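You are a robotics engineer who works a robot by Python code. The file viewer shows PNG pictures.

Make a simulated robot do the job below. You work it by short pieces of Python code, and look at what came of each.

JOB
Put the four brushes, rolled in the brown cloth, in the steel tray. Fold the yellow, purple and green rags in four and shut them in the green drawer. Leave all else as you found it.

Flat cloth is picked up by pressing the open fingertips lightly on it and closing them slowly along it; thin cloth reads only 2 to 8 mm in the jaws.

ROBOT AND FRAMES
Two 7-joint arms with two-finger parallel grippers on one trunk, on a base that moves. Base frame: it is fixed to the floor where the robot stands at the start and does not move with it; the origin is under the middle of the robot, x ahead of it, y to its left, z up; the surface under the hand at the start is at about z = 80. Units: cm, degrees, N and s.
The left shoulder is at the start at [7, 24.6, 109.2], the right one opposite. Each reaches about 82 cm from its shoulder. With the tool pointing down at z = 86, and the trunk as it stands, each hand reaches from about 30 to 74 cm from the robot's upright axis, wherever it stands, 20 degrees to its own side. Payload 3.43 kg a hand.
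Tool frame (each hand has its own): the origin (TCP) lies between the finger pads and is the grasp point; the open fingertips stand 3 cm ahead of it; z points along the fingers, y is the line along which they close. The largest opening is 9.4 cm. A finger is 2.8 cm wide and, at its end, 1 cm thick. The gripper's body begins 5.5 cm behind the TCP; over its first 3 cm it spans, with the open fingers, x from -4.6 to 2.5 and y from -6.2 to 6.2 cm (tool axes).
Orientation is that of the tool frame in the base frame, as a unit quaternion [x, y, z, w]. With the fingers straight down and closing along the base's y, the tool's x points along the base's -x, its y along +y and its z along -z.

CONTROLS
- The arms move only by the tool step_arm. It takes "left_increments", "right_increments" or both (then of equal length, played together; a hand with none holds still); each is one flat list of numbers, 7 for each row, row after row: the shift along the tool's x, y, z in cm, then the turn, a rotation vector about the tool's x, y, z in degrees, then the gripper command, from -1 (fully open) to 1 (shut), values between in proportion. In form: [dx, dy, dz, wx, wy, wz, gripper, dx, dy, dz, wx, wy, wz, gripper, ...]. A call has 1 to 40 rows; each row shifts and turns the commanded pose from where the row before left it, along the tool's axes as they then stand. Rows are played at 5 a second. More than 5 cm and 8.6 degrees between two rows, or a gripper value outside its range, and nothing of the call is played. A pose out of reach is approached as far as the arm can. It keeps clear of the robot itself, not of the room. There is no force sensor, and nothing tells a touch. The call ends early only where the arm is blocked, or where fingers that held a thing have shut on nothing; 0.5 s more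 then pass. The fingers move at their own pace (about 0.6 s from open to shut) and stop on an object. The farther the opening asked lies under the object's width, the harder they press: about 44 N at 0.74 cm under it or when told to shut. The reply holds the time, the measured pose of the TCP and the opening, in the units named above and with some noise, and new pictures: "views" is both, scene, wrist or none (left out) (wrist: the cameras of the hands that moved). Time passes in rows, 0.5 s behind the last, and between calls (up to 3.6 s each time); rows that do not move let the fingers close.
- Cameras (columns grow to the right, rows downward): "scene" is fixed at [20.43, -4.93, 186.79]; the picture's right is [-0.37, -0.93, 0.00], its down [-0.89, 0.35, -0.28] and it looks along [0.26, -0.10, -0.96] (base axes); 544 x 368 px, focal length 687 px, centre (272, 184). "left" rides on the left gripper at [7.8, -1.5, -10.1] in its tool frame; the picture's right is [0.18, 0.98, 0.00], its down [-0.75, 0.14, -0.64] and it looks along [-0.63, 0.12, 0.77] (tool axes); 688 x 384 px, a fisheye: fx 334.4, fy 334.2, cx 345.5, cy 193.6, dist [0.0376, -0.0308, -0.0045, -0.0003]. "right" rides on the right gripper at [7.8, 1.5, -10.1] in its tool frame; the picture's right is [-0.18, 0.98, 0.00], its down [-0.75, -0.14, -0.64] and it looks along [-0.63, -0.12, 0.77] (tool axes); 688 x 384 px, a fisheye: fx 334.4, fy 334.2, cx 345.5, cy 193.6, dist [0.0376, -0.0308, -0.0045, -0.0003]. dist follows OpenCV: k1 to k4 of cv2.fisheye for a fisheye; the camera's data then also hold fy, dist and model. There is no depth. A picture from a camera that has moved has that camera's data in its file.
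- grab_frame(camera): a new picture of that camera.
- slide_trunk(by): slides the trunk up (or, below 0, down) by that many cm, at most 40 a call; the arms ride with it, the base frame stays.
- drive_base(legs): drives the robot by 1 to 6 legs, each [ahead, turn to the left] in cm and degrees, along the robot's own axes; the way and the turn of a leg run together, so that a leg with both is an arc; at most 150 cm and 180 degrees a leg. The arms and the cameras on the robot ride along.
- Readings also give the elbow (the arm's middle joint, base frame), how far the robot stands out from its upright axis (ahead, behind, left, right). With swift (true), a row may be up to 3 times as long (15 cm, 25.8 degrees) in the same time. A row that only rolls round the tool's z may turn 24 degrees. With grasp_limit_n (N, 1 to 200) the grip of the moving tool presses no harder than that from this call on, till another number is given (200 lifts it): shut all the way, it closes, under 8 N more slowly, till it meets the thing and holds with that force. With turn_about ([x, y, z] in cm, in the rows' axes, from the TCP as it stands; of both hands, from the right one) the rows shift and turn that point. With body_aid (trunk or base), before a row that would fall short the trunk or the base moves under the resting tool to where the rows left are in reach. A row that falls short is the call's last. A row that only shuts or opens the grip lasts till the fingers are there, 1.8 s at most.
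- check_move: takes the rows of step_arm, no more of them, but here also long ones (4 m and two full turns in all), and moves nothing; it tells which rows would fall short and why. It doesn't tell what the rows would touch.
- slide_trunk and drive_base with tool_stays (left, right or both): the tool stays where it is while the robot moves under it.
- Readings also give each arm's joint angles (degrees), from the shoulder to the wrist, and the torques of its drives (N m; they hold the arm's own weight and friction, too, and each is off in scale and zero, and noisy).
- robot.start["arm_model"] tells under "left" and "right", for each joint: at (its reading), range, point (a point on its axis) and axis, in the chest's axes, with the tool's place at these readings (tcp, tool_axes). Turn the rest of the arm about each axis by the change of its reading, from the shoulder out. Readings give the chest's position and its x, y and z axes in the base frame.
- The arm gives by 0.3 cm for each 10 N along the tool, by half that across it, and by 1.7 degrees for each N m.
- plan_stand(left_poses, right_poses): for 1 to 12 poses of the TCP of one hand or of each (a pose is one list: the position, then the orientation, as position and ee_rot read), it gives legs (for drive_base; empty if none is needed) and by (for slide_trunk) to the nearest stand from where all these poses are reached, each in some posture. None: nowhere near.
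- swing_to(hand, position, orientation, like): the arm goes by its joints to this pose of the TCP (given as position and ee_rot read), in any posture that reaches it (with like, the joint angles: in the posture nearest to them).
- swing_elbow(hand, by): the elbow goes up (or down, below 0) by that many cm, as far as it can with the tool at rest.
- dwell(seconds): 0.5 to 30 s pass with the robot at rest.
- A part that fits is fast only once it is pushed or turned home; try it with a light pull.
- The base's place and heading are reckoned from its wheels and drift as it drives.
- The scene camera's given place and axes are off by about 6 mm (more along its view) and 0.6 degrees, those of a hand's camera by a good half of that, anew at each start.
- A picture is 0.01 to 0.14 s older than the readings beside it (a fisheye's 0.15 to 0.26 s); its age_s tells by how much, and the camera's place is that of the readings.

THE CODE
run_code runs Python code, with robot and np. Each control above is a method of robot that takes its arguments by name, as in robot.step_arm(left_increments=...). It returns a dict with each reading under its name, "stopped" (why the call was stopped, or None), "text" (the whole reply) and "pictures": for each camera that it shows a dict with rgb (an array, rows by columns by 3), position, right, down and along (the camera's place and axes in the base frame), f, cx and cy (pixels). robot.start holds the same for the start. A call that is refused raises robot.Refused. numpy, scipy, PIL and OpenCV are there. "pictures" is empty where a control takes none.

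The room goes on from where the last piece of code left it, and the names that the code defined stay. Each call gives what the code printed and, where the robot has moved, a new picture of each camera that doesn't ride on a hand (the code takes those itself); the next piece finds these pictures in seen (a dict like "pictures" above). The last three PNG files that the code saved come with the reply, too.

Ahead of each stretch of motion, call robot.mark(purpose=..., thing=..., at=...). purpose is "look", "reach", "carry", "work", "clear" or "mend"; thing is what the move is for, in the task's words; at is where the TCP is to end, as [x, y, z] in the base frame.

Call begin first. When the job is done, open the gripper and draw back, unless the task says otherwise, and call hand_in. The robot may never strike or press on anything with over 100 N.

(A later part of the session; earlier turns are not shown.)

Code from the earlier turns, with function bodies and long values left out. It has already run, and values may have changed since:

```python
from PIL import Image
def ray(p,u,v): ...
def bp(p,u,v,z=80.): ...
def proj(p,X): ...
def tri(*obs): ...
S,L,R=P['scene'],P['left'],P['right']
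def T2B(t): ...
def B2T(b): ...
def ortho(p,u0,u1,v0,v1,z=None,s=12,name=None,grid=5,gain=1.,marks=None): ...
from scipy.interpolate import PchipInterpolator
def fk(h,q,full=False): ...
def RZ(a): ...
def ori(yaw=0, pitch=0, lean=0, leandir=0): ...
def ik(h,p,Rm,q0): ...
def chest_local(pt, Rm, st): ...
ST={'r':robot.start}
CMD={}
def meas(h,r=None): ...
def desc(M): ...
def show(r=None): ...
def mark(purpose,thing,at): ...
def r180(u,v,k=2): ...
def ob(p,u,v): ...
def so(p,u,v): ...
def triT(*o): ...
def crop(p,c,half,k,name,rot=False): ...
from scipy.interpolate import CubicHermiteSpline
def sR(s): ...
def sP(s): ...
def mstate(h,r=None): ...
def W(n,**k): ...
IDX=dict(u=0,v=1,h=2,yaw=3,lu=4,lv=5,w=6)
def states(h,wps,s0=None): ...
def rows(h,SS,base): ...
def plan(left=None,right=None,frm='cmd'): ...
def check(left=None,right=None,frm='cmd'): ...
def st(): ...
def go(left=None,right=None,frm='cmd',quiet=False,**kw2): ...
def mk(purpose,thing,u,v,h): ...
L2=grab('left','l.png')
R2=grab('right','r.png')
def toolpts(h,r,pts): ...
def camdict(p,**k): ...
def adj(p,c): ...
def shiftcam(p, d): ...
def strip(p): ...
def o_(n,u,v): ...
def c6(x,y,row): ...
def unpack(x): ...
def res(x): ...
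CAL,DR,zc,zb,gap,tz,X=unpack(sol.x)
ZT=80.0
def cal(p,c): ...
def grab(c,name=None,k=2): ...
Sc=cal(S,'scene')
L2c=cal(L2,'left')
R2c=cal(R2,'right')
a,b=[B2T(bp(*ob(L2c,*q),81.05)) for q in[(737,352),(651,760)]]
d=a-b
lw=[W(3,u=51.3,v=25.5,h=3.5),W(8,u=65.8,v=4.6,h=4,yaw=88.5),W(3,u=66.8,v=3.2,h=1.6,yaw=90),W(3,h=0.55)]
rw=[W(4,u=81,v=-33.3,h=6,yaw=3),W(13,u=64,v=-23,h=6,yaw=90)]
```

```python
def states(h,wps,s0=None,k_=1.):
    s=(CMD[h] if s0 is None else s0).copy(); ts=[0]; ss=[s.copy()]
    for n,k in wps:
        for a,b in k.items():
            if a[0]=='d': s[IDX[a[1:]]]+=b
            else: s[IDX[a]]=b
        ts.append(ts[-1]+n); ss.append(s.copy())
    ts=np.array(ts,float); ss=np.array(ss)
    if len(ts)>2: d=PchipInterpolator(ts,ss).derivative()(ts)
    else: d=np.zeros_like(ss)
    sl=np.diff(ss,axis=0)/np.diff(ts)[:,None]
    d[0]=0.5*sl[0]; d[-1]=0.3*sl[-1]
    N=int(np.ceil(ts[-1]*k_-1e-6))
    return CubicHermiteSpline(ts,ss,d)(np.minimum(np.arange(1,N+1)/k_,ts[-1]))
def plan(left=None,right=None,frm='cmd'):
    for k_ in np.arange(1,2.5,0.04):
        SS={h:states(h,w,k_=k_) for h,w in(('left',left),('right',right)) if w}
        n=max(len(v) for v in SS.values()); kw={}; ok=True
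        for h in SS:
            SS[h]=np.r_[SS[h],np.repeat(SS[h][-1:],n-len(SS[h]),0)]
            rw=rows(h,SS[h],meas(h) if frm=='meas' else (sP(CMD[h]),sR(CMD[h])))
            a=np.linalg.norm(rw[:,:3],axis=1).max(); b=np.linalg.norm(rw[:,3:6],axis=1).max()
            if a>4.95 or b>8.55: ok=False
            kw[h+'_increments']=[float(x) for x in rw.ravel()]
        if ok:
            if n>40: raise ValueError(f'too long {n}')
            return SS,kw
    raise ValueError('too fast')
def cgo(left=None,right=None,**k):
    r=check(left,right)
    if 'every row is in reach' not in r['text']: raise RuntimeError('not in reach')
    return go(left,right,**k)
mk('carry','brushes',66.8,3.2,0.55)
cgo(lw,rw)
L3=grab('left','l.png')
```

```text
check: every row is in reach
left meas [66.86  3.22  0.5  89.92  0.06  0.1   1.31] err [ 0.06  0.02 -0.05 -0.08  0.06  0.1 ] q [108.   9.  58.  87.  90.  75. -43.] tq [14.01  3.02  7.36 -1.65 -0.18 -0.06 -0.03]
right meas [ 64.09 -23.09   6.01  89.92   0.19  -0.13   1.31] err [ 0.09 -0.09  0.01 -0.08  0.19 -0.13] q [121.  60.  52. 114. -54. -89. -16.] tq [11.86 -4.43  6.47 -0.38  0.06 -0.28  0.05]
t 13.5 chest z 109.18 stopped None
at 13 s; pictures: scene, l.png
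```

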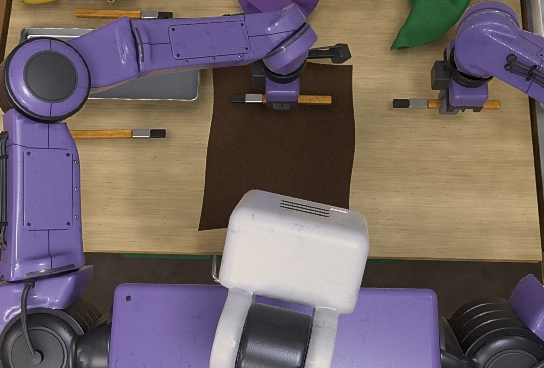

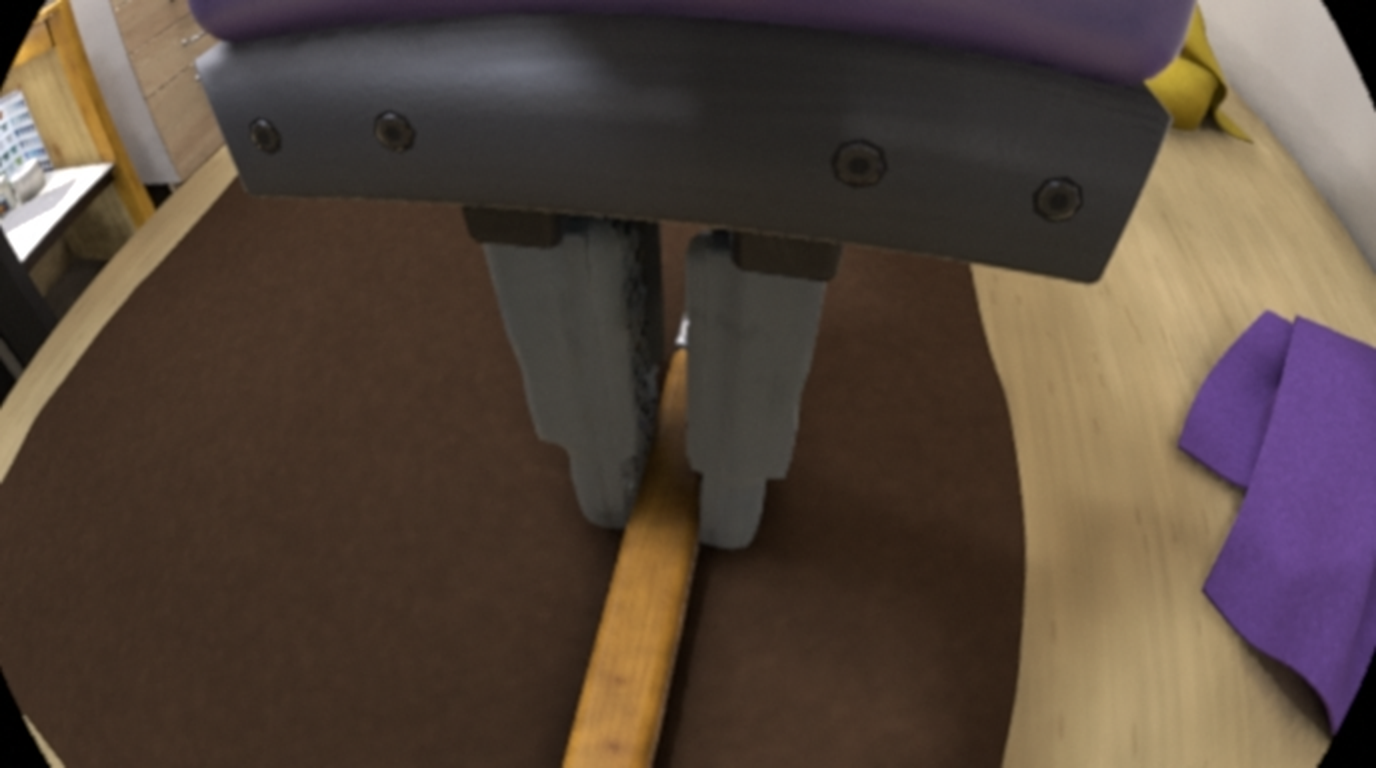

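```python
mk('clear','brushes',66.8,3.2,4)
go([W(1,w=3.4)],quiet=True)
lw=[W(3,u=66.5,v=4,h=4.2),W(8,u=60.5,v=29.6,h=4.2,yaw=91.5),W(3,u=60.33,v=30.75,h=1.8),W(3,h=0.25)]
rw=[W(4),W(8,u=63.95,v=2.2,h=3.6),W(3,v=3.2,h=1.5),W(2,h=0.5)]
mk('carry','brushes',63.95,3.2,0.5)
cgo(lw,rw)
L3=grab('left','l.png'); R3=grab('right','r.png')
```

```text
check: every row is in reach
left meas [60.4  30.83  0.28 91.41  0.22  0.13  3.41] err [ 0.07  0.08  0.03 -0.09  0.22  0.13] q [128.  58.  34. 121.  76.  73. -58.] tq [ 9.52 -5.22  7.15 -0.57 -0.27 -0.13  0.02]
right meas [63.98  3.14  0.51 89.92 -0.06 -0.1   1.31] err [ 0.03 -0.06  0.01 -0.08 -0.06 -0.1 ] q [107.  14.  61.  95. -53. -76.   5.] tq [13.98 -0.05  5.92 -1.44 -0.11 -0.13 -0.04]
t 17.9 chest z 109.33 stopped None
at 18 s; pictures: scene, l.png, r.png
```

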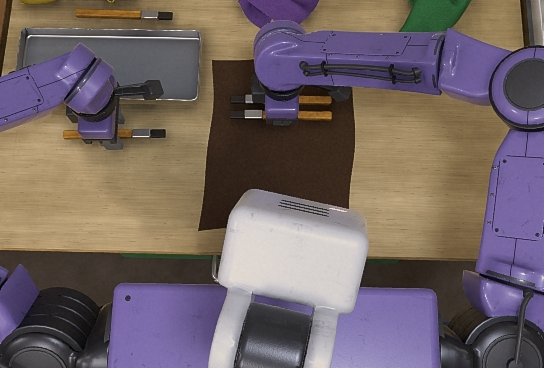

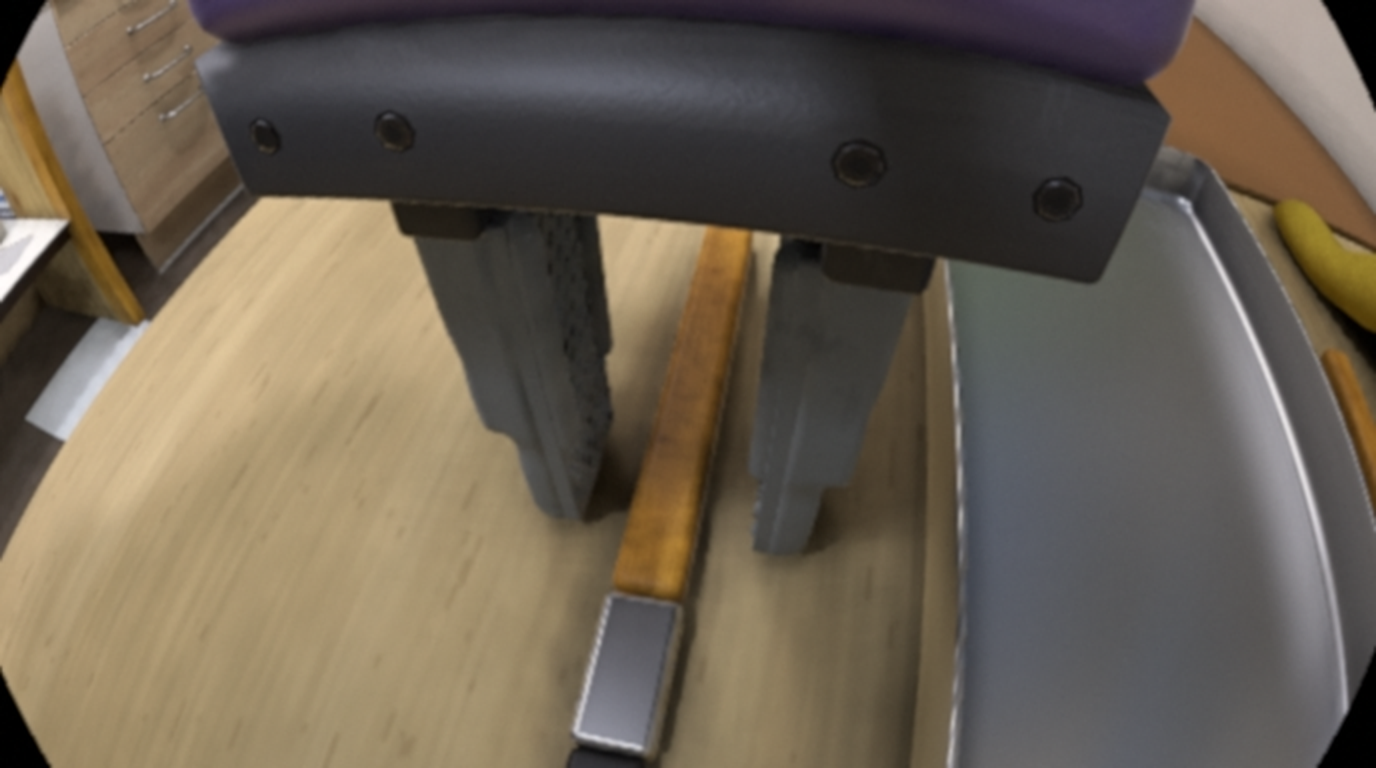

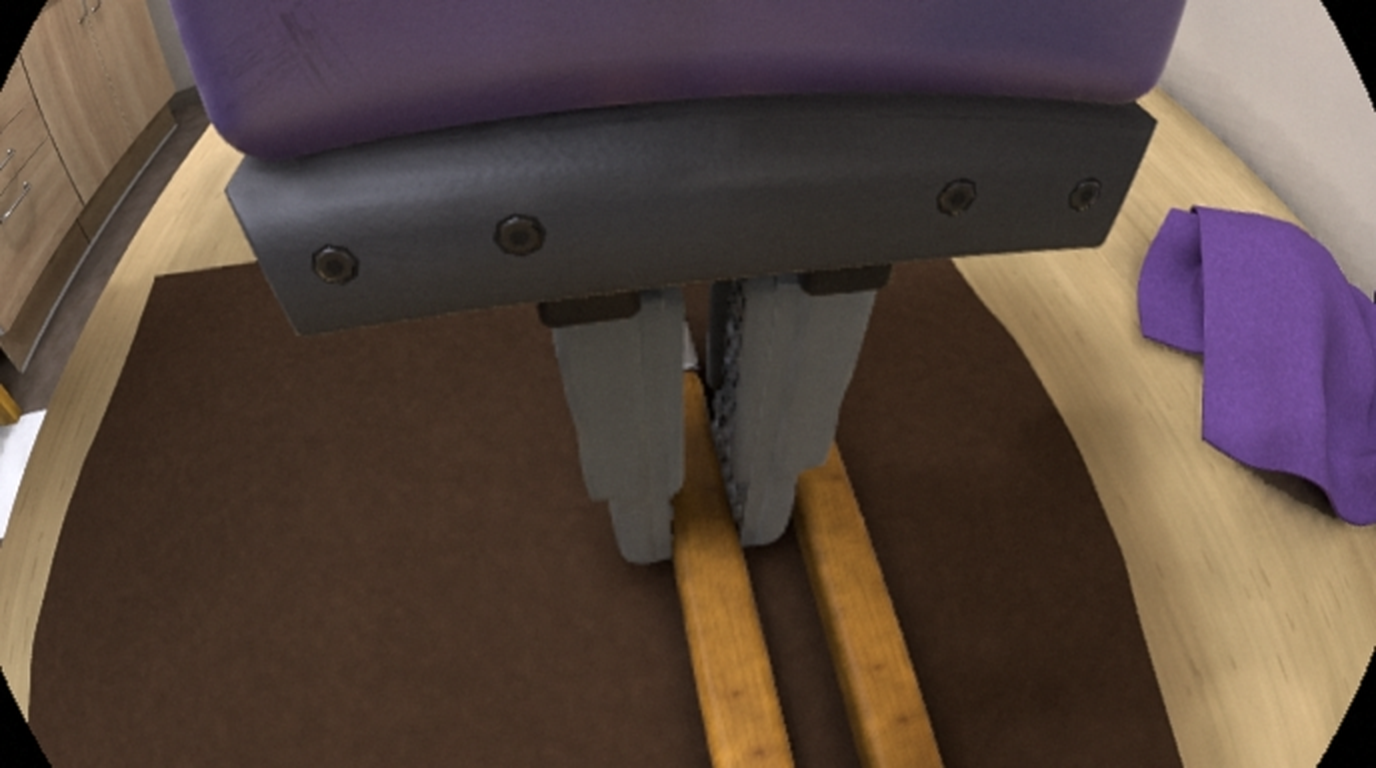

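```python
mk('reach','brushes',60.33,30.75,0.25)
go([W(1,w=0)],[W(1,w=1.95)],quiet=True)
print(ST['r']['left_width'],ST['r']['right_width'])
rw=[W(3,h=3.2),W(3,u=65,v=-4,h=6,yaw=103),W(13,u=72,v=-22,h=9,yaw=180,w=4.0)]
lw=[W(3,u=60.3,v=30,h=4.2),W(3,u=60.8,v=25,h=5.2),W(7,u=66.4,v=4.2,h=4.6,yaw=90),W(3,u=66.8,v=3.2,h=2.6),W(3,h=1.6)]
mk('carry','brushes',66.8,3.2,1.6)
cgo(lw,rw)
L3=grab('left','l.png'); R3=grab('right','r.png')
```

```text
1.31 1.91
check: every row is in reach
left meas [66.88  3.21  1.59 90.33  0.13 -0.22  1.3 ] err [ 0.08  0.01 -0.01  0.33  0.13 -0.22] q [109.  10.  59.  88.  90.  76. -43.] tq [13.9   2.23  7.43 -1.56 -0.17 -0.02  0.01]
right meas [ 72.04 -22.07   8.97 179.92   0.22   0.05   4.1 ] err [ 0.04 -0.07 -0.03 -0.08  0.22  0.05] q [ 103.   51.   76.   94.  -50. -103. -107.] tq [13.95 -1.57  6.83 -0.34 -0.08 -0.15  0.02]
t 23.9 chest z 109.27 stopped None
at 24 s; pictures: scene, l.png, r.png
```

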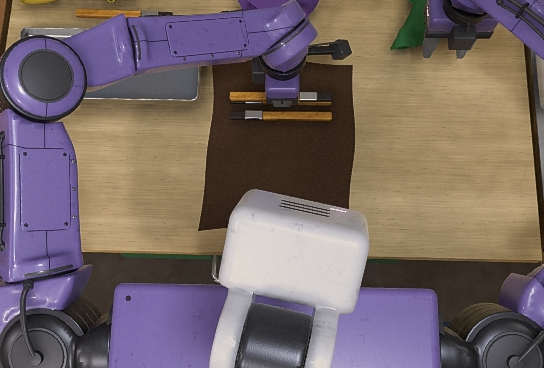

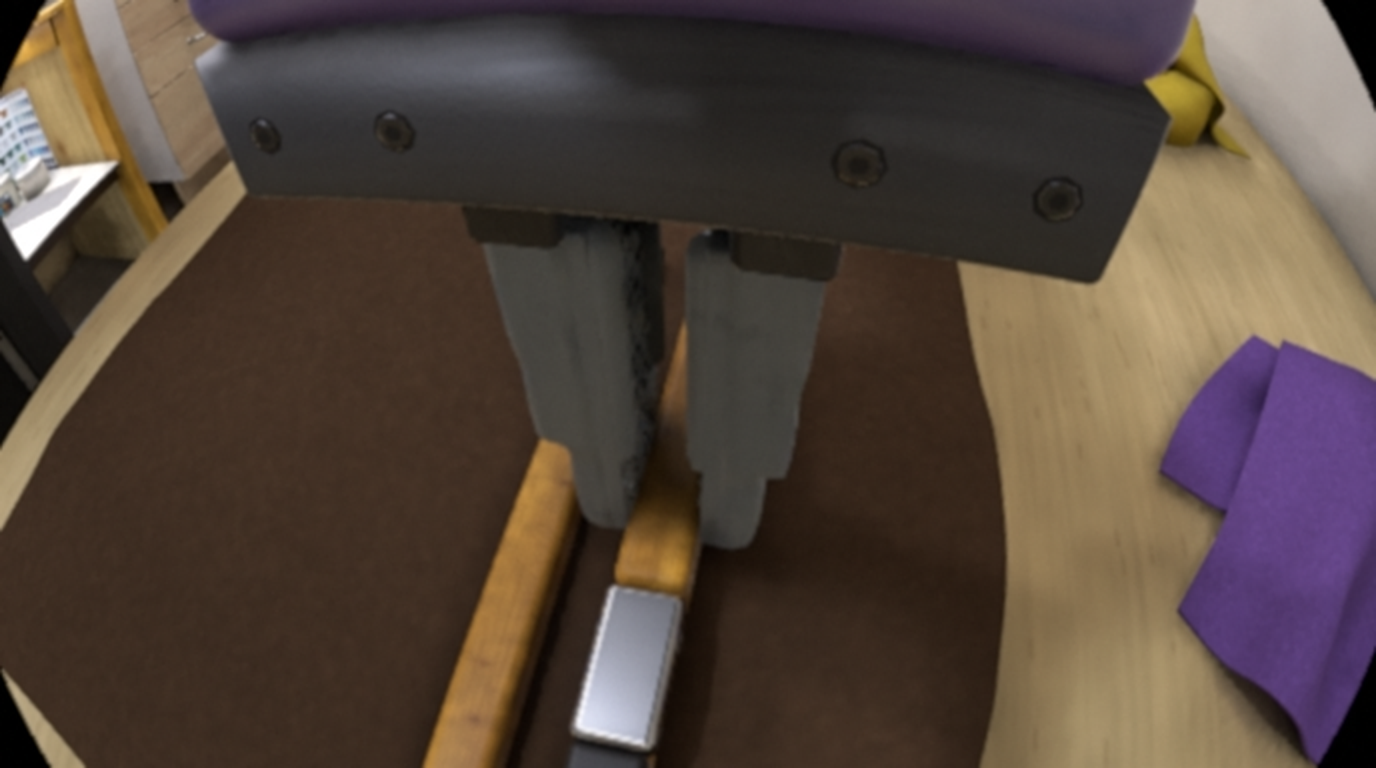

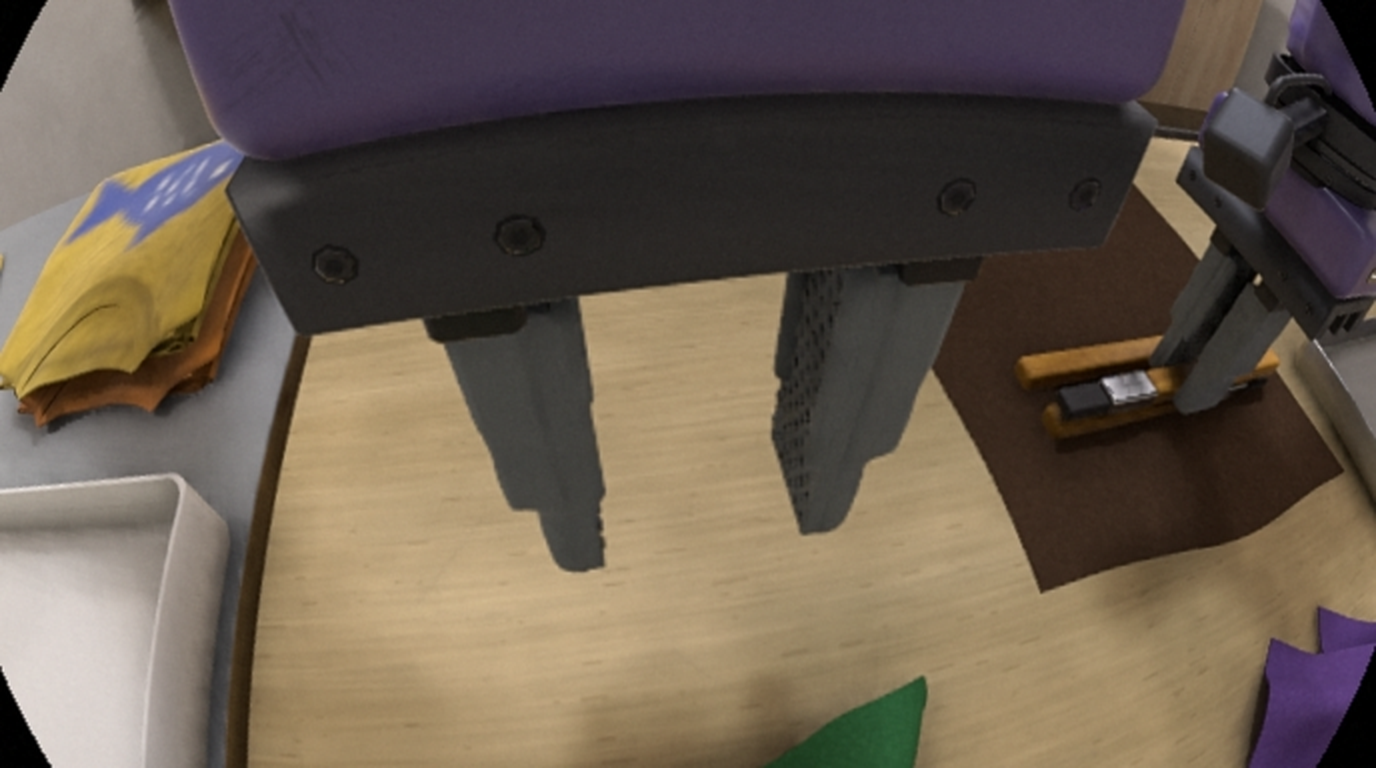

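```python
mk('clear','brushes',66.8,3.2,5)
go([W(1,w=2.8)],quiet=True)
mk('reach','brushes',82.3,30,8)
cgo([W(3,v=3.6,h=5.5),W(11,u=82.2,v=30,h=8,yaw=89)])
L4=grab('left','l.png')
ortho(L4,74,102,16,54,z=81.05,name='o_l.png',s=30,grid=2)
```

```text
check: every row is in reach
left meas [82.22 30.08  7.97 89.25 -0.03  0.16  2.8 ] err [ 0.02  0.08 -0.03  0.25 -0.03  0.16] q [110.  28.  51.  59.  94.  91. -96.] tq [16.15 -1.61  6.11 -2.72 -0.2  -0.15 -0.01]
right meas [ 72.03 -22.07   8.97 179.92   0.22   0.05   4.1 ] err [ 0.03 -0.07 -0.03 -0.08  0.22  0.05] q [ 103.   51.   76.   94.  -50. -103. -107.] tq [14.11 -2.33  6.83 -0.49 -0.04 -0.2   0.01]
t 28.0 chest z 109.27 stopped None
at 28 s; pictures: scene, l.png, o_l.png
```

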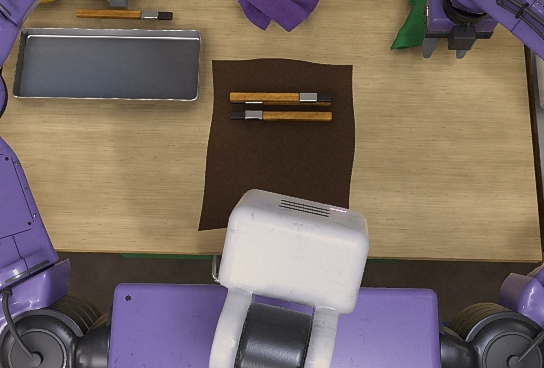

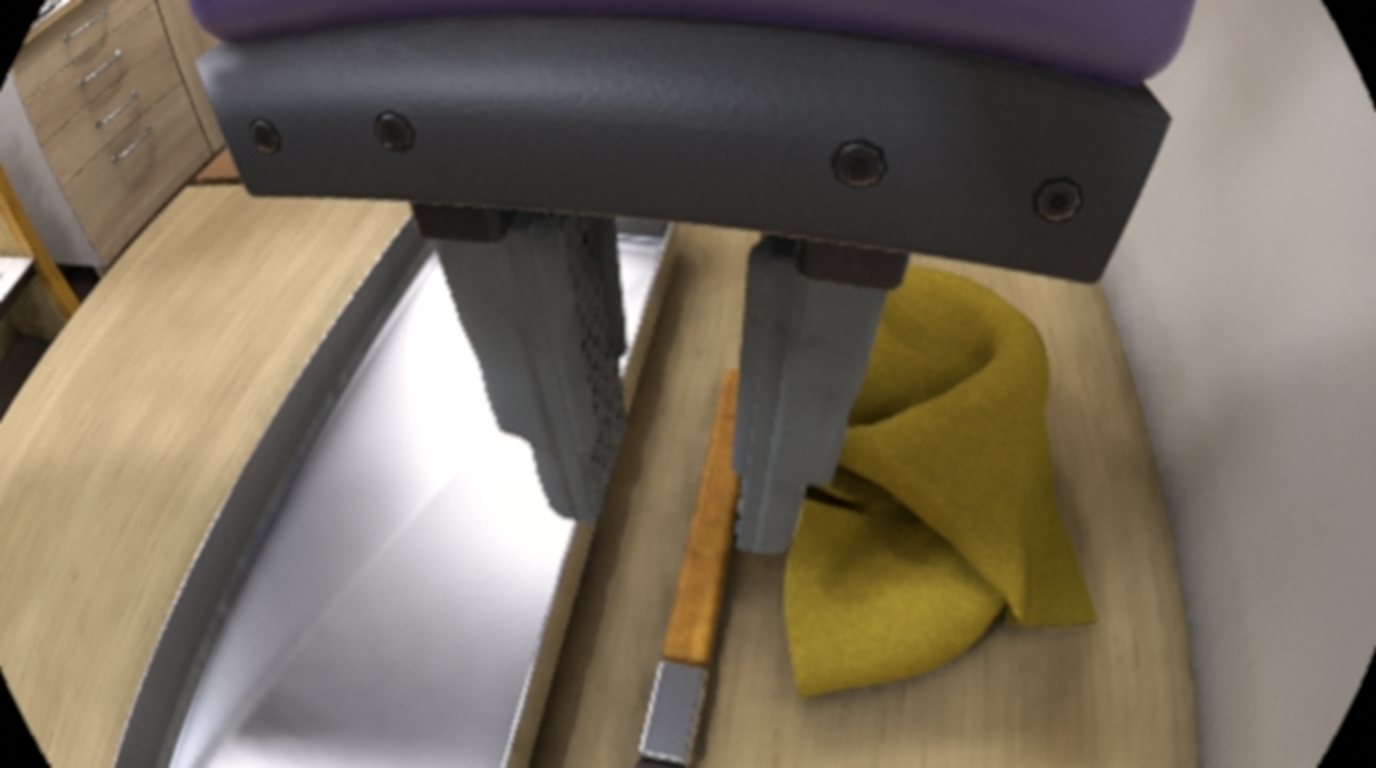

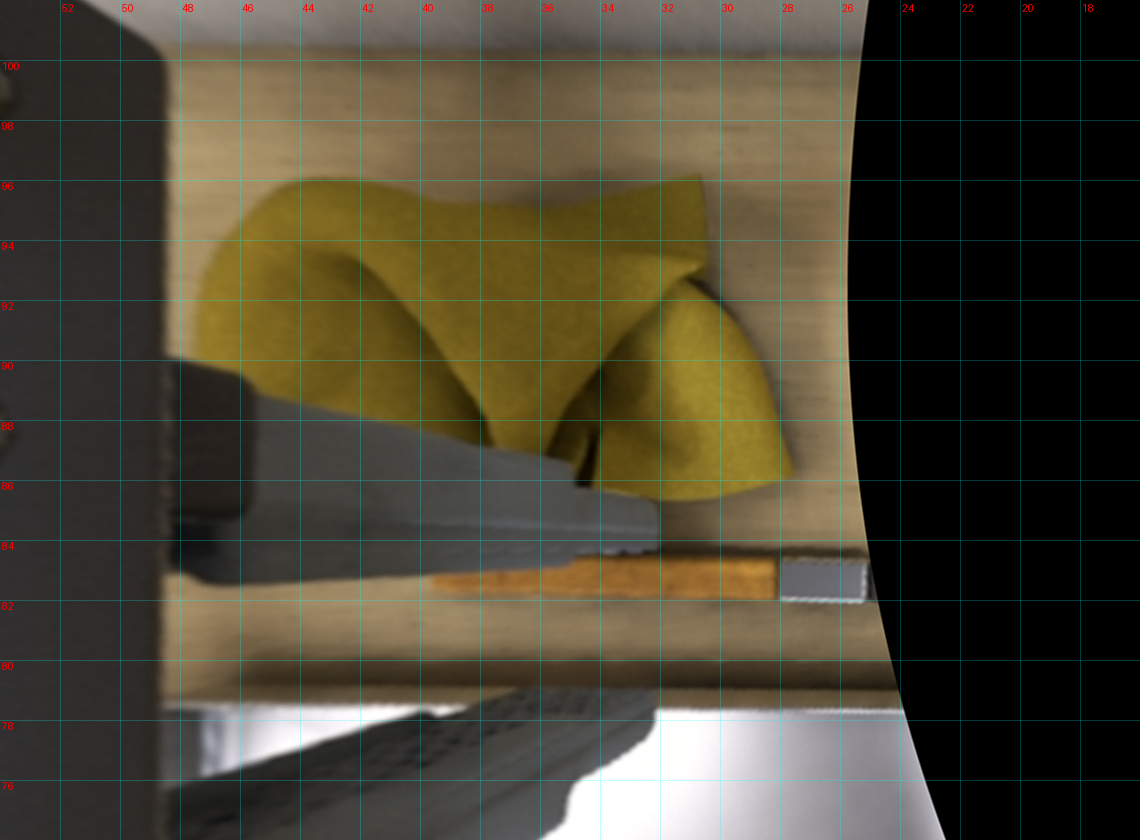

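```python
mk('reach','brushes',82.6,30.8,0.25)
cgo([W(3,u=82.6,v=30.8,h=4.2,w=2.5),W(4,h=0.25)],quiet=True)
go([W(1,w=0)])
L5=grab('left','l0.png')
assert 1.1<ST['r']['left_width']<1.5
mk('carry','brushes',63.9,3.2,1.5)
cgo([W(4,u=82.3,h=5.5),W(10,u=64.8,v=4.6,h=5.2,yaw=90),W(3,u=63.88,v=3.2,h=3.0),W(3,h=1.5)])
L5=grab('left','l.png'); R5=grab('right','r.png')
```

```text
check: every row is in reach
left meas [82.69 30.85  0.17 89.25 -0.03  0.16  1.32] err [ 0.09  0.05 -0.08  0.25 -0.03  0.16] q [100.  26.  52.  54.  94.  83. -95.] tq [16.43 -0.92  5.91 -2.49 -0.14 -0.07 -0.04]
right meas [ 72.03 -22.05   8.97 179.92   0.22   0.05   4.1 ] err [ 0.03 -0.05 -0.03 -0.08  0.22  0.05] q [ 103.   51.   76.   94.  -50. -103. -107.] tq [13.92 -2.    7.07 -0.34 -0.05 -0.13 -0.03]
t 30.8 chest z 109.27 stopped None
check: every row is in reach
left meas [64.05  3.22  1.49 89.92 -0.16 -0.03  1.3 ] err [ 0.17  0.02 -0.01 -0.08 -0.16 -0.03] q [110.  11.  59.  94.  89.  75. -38.] tq [13.27  1.85  7.22 -1.4  -0.25 -0.14  0.  ]
right meas [ 72.04 -22.07   8.96 179.92   0.22   0.05   4.1 ] err [ 0.04 -0.07 -0.04 -0.08  0.22  0.05] q [ 103.   51.   76.   94.  -50. -103. -107.] tq [13.89 -1.93  6.95 -0.35 -0.05 -0.19 -0.02]
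t 35.3 chest z 109.22 stopped None
at 35 s; pictures: scene, l0.png, l.png, r.png
```

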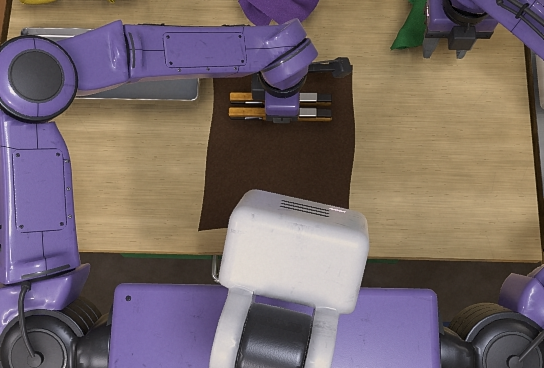

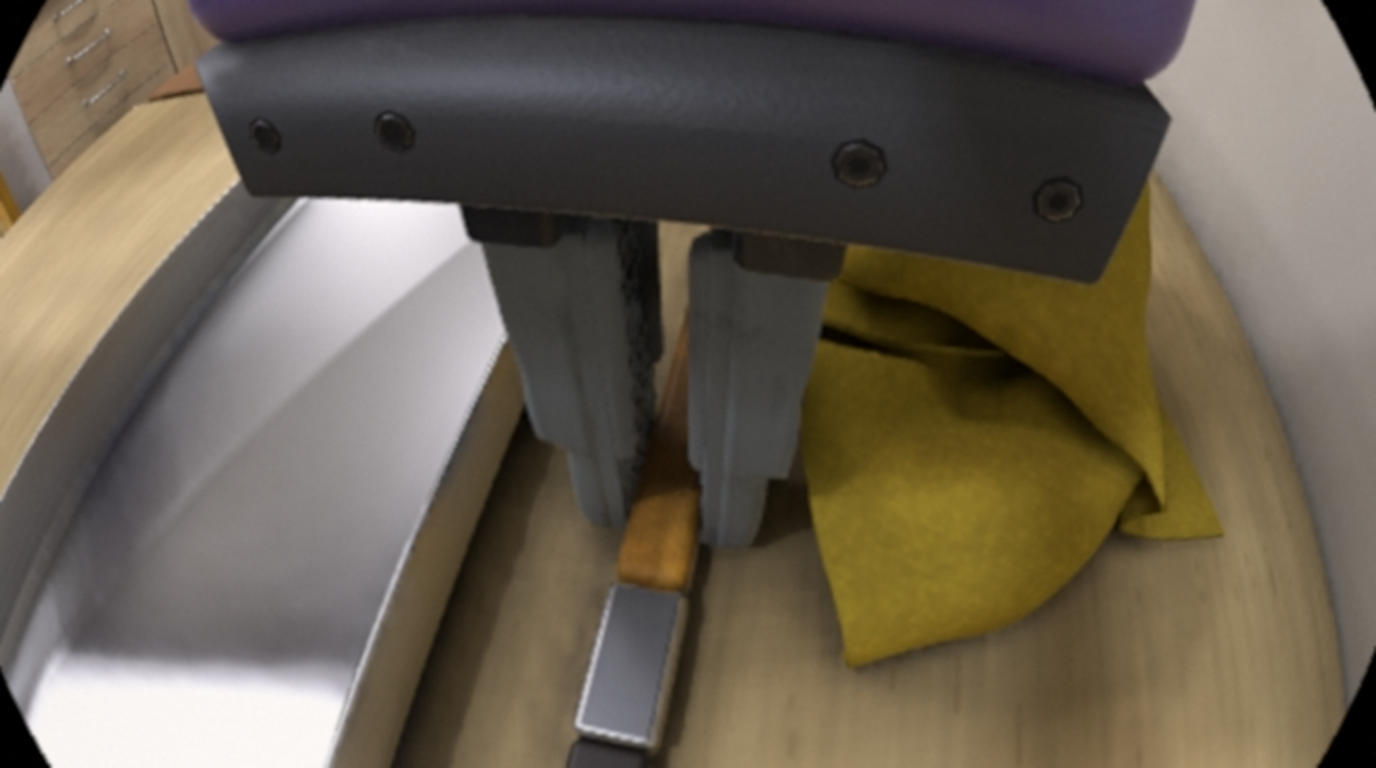

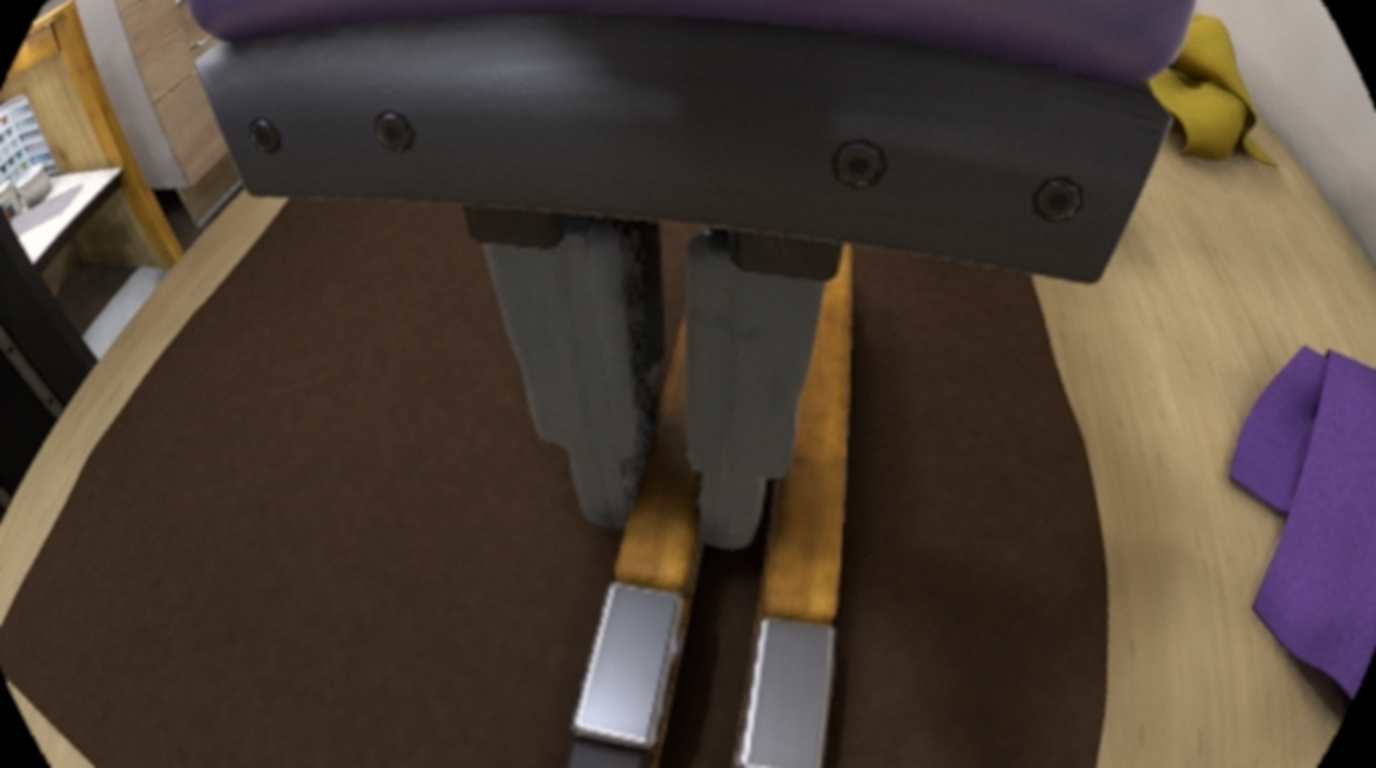

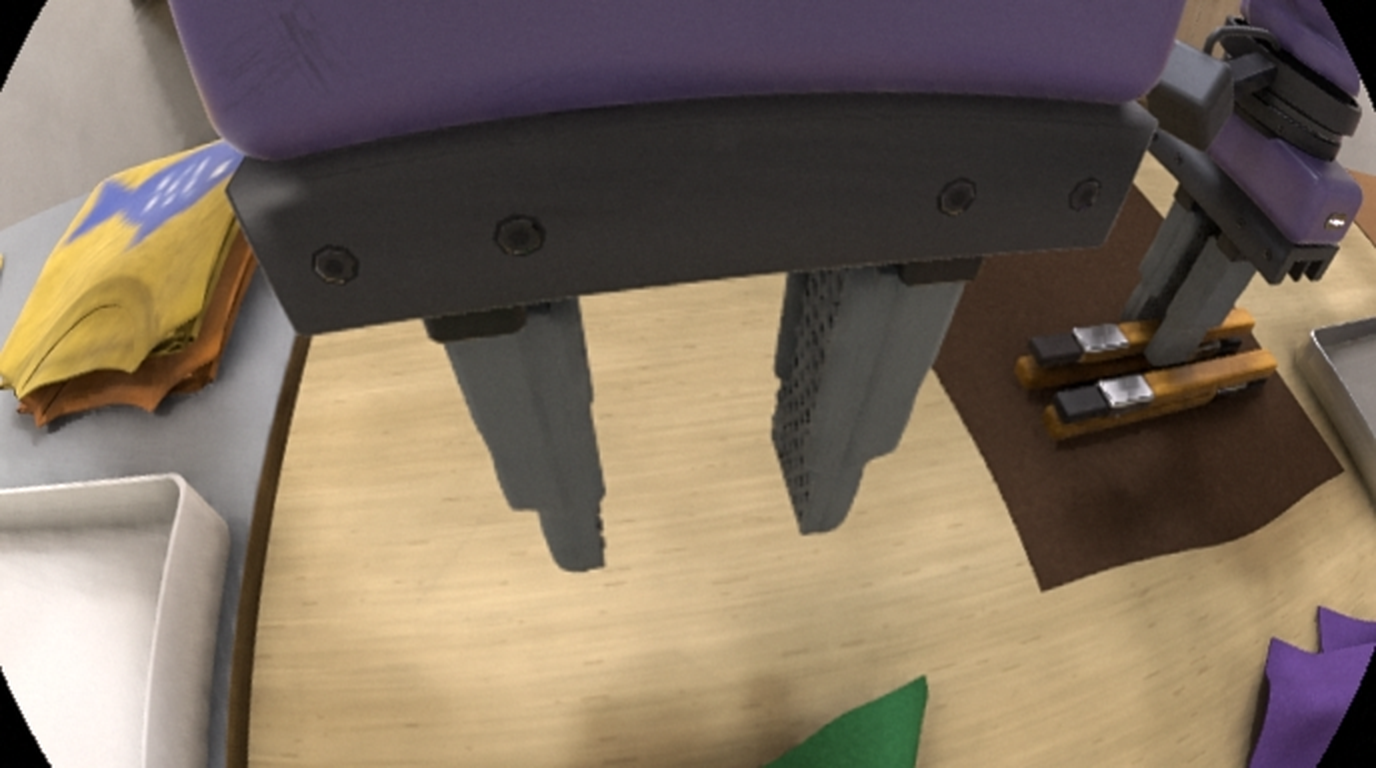

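```python
mk('clear','brushes',63.9,3.2,5)
go([W(1,w=1.8)],quiet=True)
lw=[W(3,h=4.6),W(12,u=73.8,v=11.9,h=4.0,yaw=178,w=4.0),W(3,u=74.0,yaw=180,h=1.0),W(3,h=0.0)]
rw=[W(6),W(9,u=73.3,v=-5.8,h=4.0),W(3,u=73.35,h=1.0),W(3,h=0.0)]
mk('reach','brown cloth',74,11.9,0)
cgo(lw,rw)
L5=grab('left','l.png'); R5=grab('right','r.png')
```

```text
check: every row is in reach
left meas [ 74.12  11.96   0.1  179.92  -0.2   -0.16   3.9 ] err [ 0.12  0.06  0.1  -0.08 -0.2  -0.16] q [106.  17.  55.  78.  92.  77.  29.] tq [14.35  0.56  6.74 -1.94 -0.14 -0.1  -0.03]
right meas [ 73.36  -5.88   0.05 179.92   0.11   0.02   4.1 ] err [ 0.01 -0.08  0.05 -0.08  0.11  0.02] q [ 93.  25.  74.  81. -58. -91. -98.] tq [15.69 -1.16  6.37 -0.39 -0.13 -0.1  -0.07]
t 41.6 chest z 109.29 stopped None
at 42 s; pictures: scene, l.png, r.png
```

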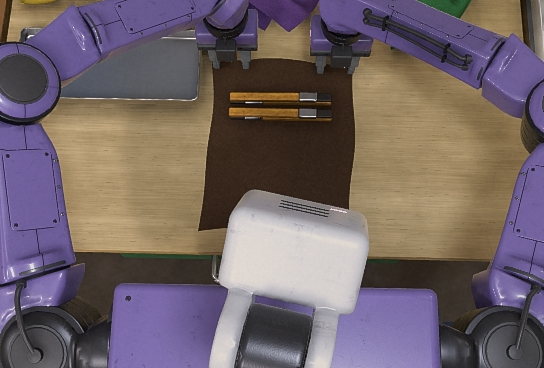

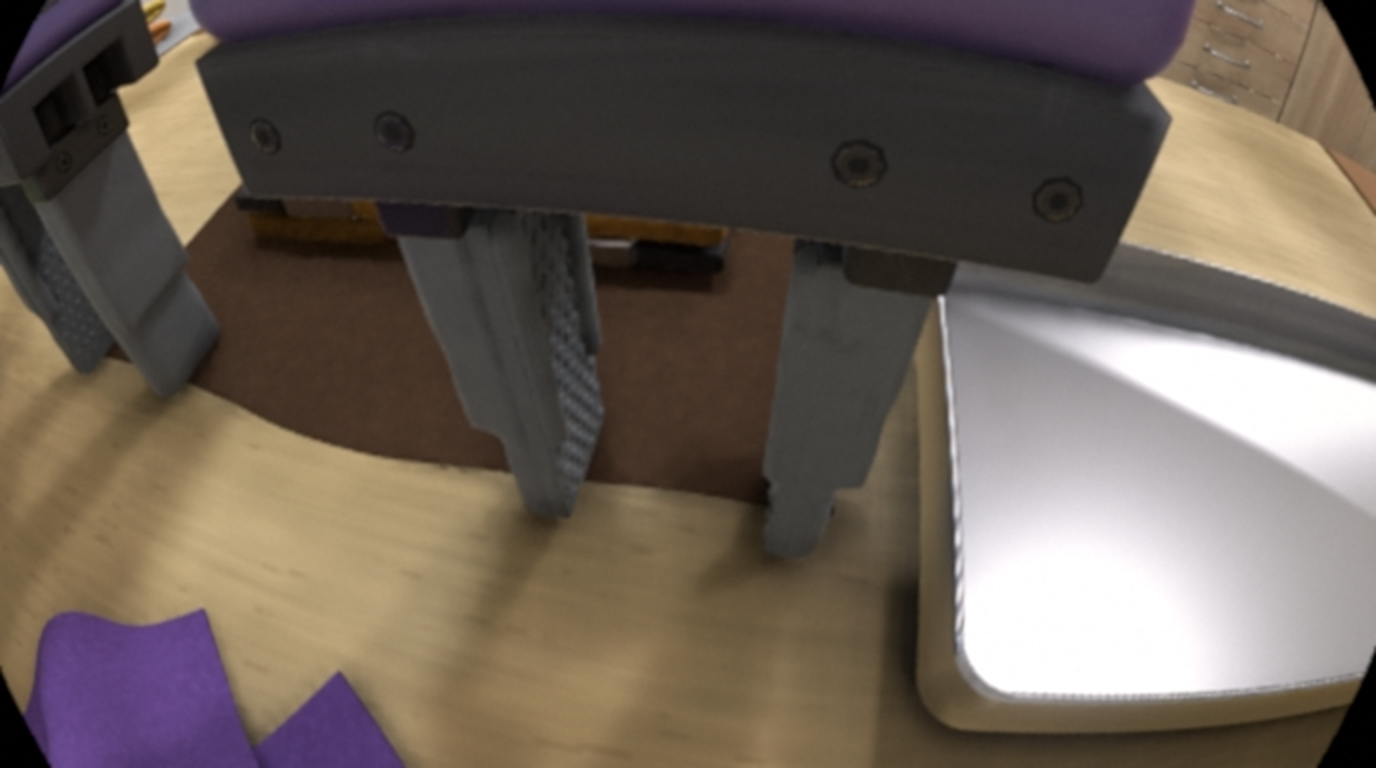

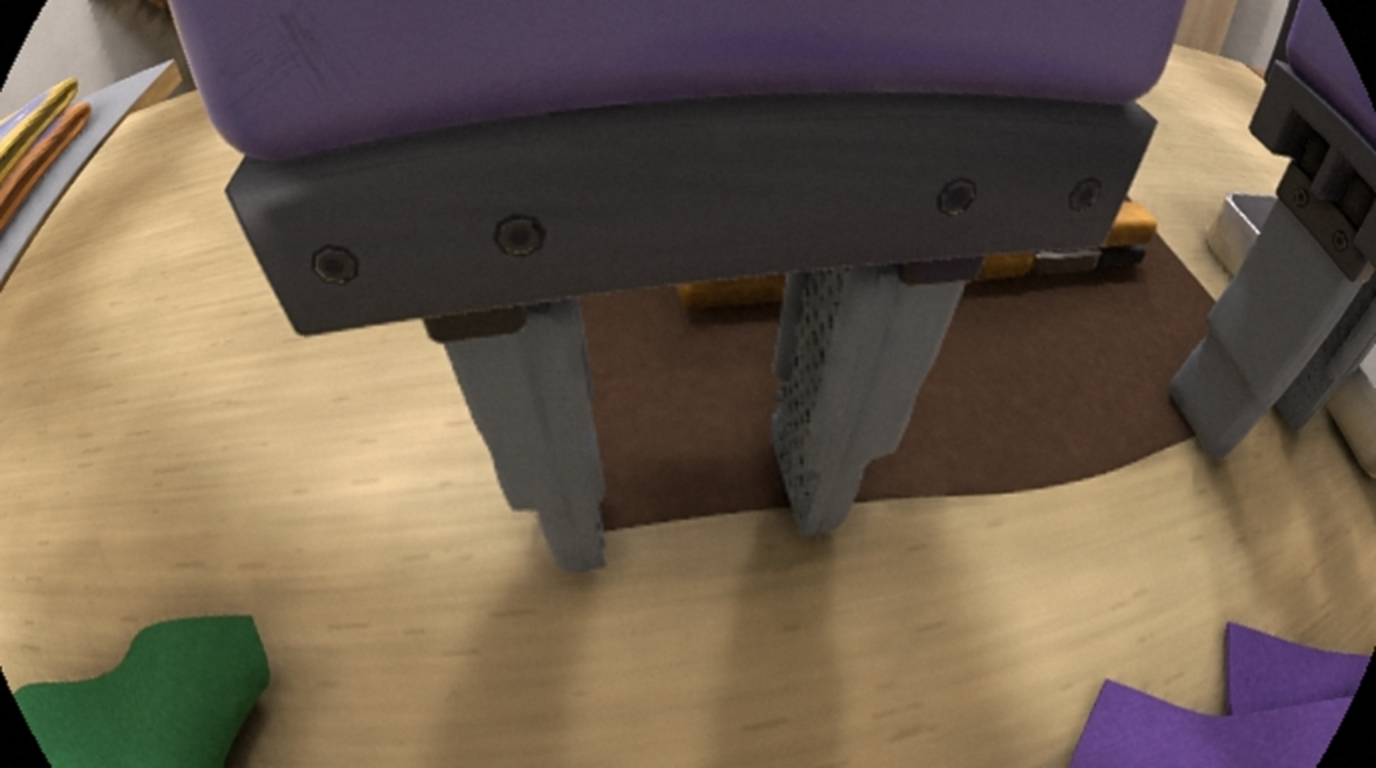

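```python
mk('reach','brown cloth',74,10.9,-0.2)
go([W(2,h=-0.2)],[W(2,h=-0.2)],grasp_limit_n=35)
cgo([W(7,dv=-1.0,w=0),W(2)],[W(7,dv=1.0,w=0),W(2)])
L5=grab('left','l.png'); R5=grab('right','r.png')
```

```text
left meas [ 74.11  11.97   0.09 179.92  -0.2   -0.16   3.9 ] err [ 0.11  0.07  0.29 -0.08 -0.2  -0.16] q [106.  16.  55.  77.  92.  76.  29.] tq [12.75 -0.12  5.46 -1.45 -0.18 -0.19  0.01]
right meas [ 73.36  -5.86   0.02 179.92   0.22   0.05   3.82] err [ 0.01 -0.06  0.22 -0.08  0.22  0.05] q [ 93.  25.  74.  81. -59. -91. -98.] tq [14.1  -1.16  5.2  -0.06 -0.1  -0.17 -0.06]
t 42.2 chest z 109.3 stopped None
check: every row is in reach
left meas [ 74.07  10.92   0.09 179.92   0.11   0.02   0.17] err [ 0.07  0.02  0.29 -0.08  0.11  0.02] q [105.  15.  55.  77.  92.  77.  30.] tq [13.18  0.9   5.72 -1.   -0.1  -0.1   0.04]
right meas [ 73.27  -4.89   0.01 180.03   0.09   0.14   0.16] err [-0.08 -0.09  0.21  0.03  0.09  0.14] q [ 93.  24.  74.  80. -58. -91. -98.] tq [14.41 -1.56  5.43  0.26  0.2  -0.1  -0.01]
t 44.7 chest z 109.29 stopped None
at 45 s; pictures: scene, l.png, r.png
```

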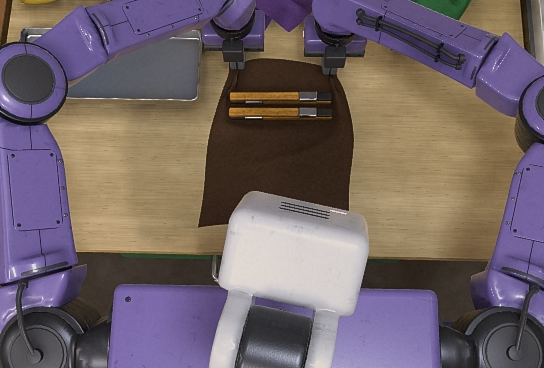

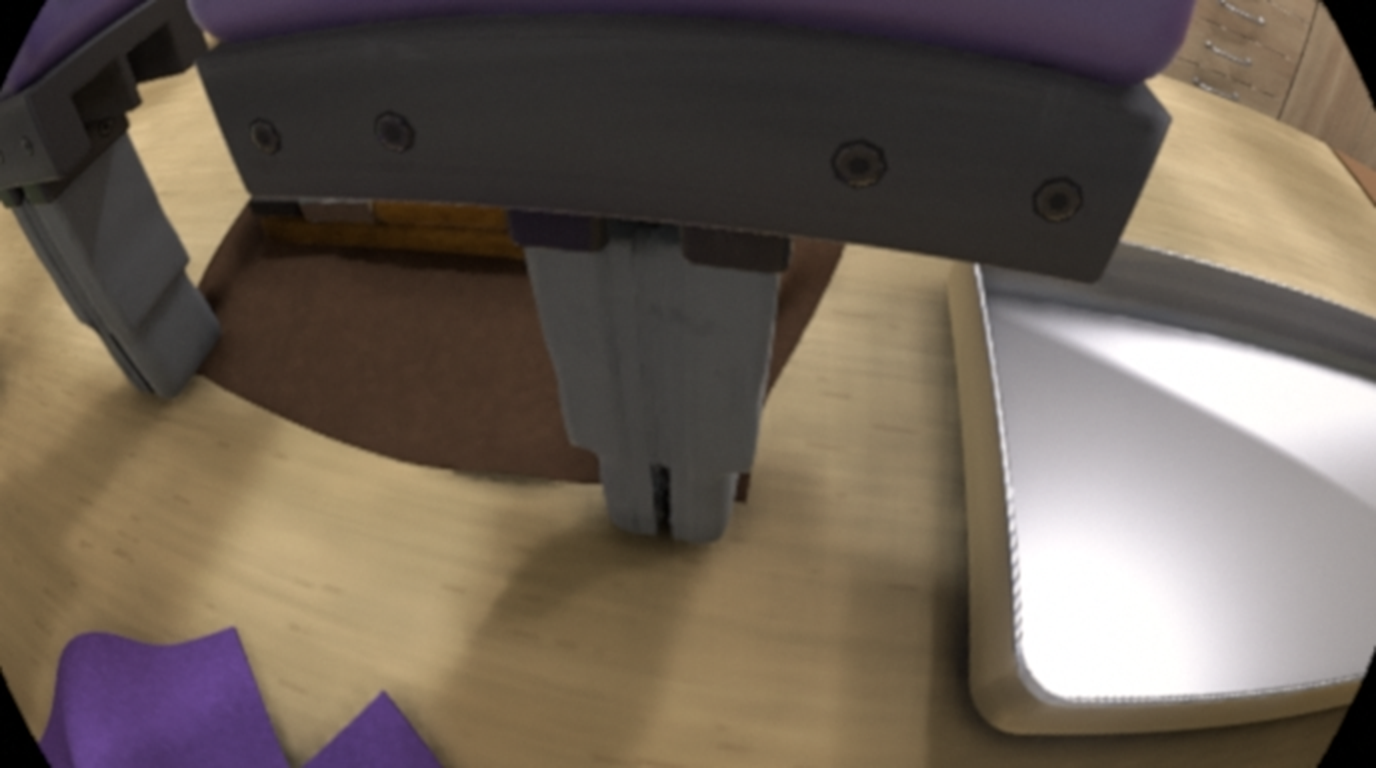

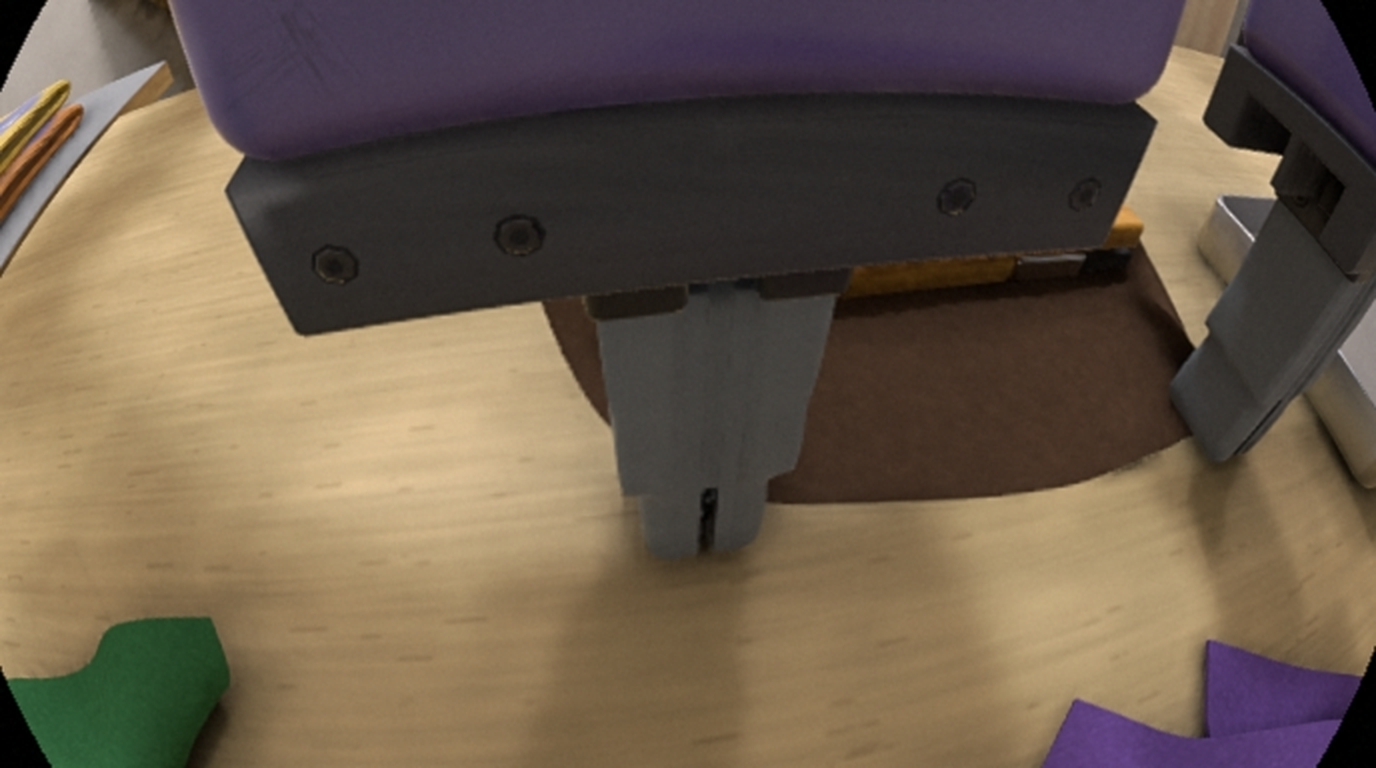

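```python
def cw(n,cu,ch,lu,du=0,**k):  # waypoint by the fingertip's near corner
    a=np.radians(lu); return W(n,u=cu+1.4*np.cos(a)+du,h=ch+1.4*abs(np.sin(a)),lu=lu,**k)
def flap(du): return [cw(4,71.3,3.0,10,du),cw(4,68.4,4.6,24,du*.5),cw(4,65.8,4.2,40,-du*.3),cw(4,63.6,3.1,52,-du*.7)]
mk('work','brown cloth',64.5,10.9,4.2)
cgo(flap(0.35),flap(-0.35))
L5=grab('left','l.png'); R5=grab('right','r.png'); S5=grab('scene'); crop(S5,(64,3,82),(100,70),6,'c.png')
```

```text
check: every row is in reach
left meas [ 64.29  10.93   4.22 180.32  51.91   0.07   0.17] err [ 0.08  0.03  0.02  0.32 -0.09  0.07] q [126.  10.  41. 134.  16.  82. 118.] tq [10.01  2.19  4.69 -0.83 -0.71  0.36  0.03]
right meas [ 64.67  -4.87   4.28 180.04  52.02   0.08   0.16] err [-0.03 -0.07  0.08  0.04  0.02  0.08] q [  99.   34.   59.  134. -123. -100.  -34.] tq [10.3  -1.27  4.85  1.82 -0.86 -0.86  0.04]
t 48.7 chest z 109.26 stopped None
at 49 s; pictures: scene, l.png, r.png, c.png
```

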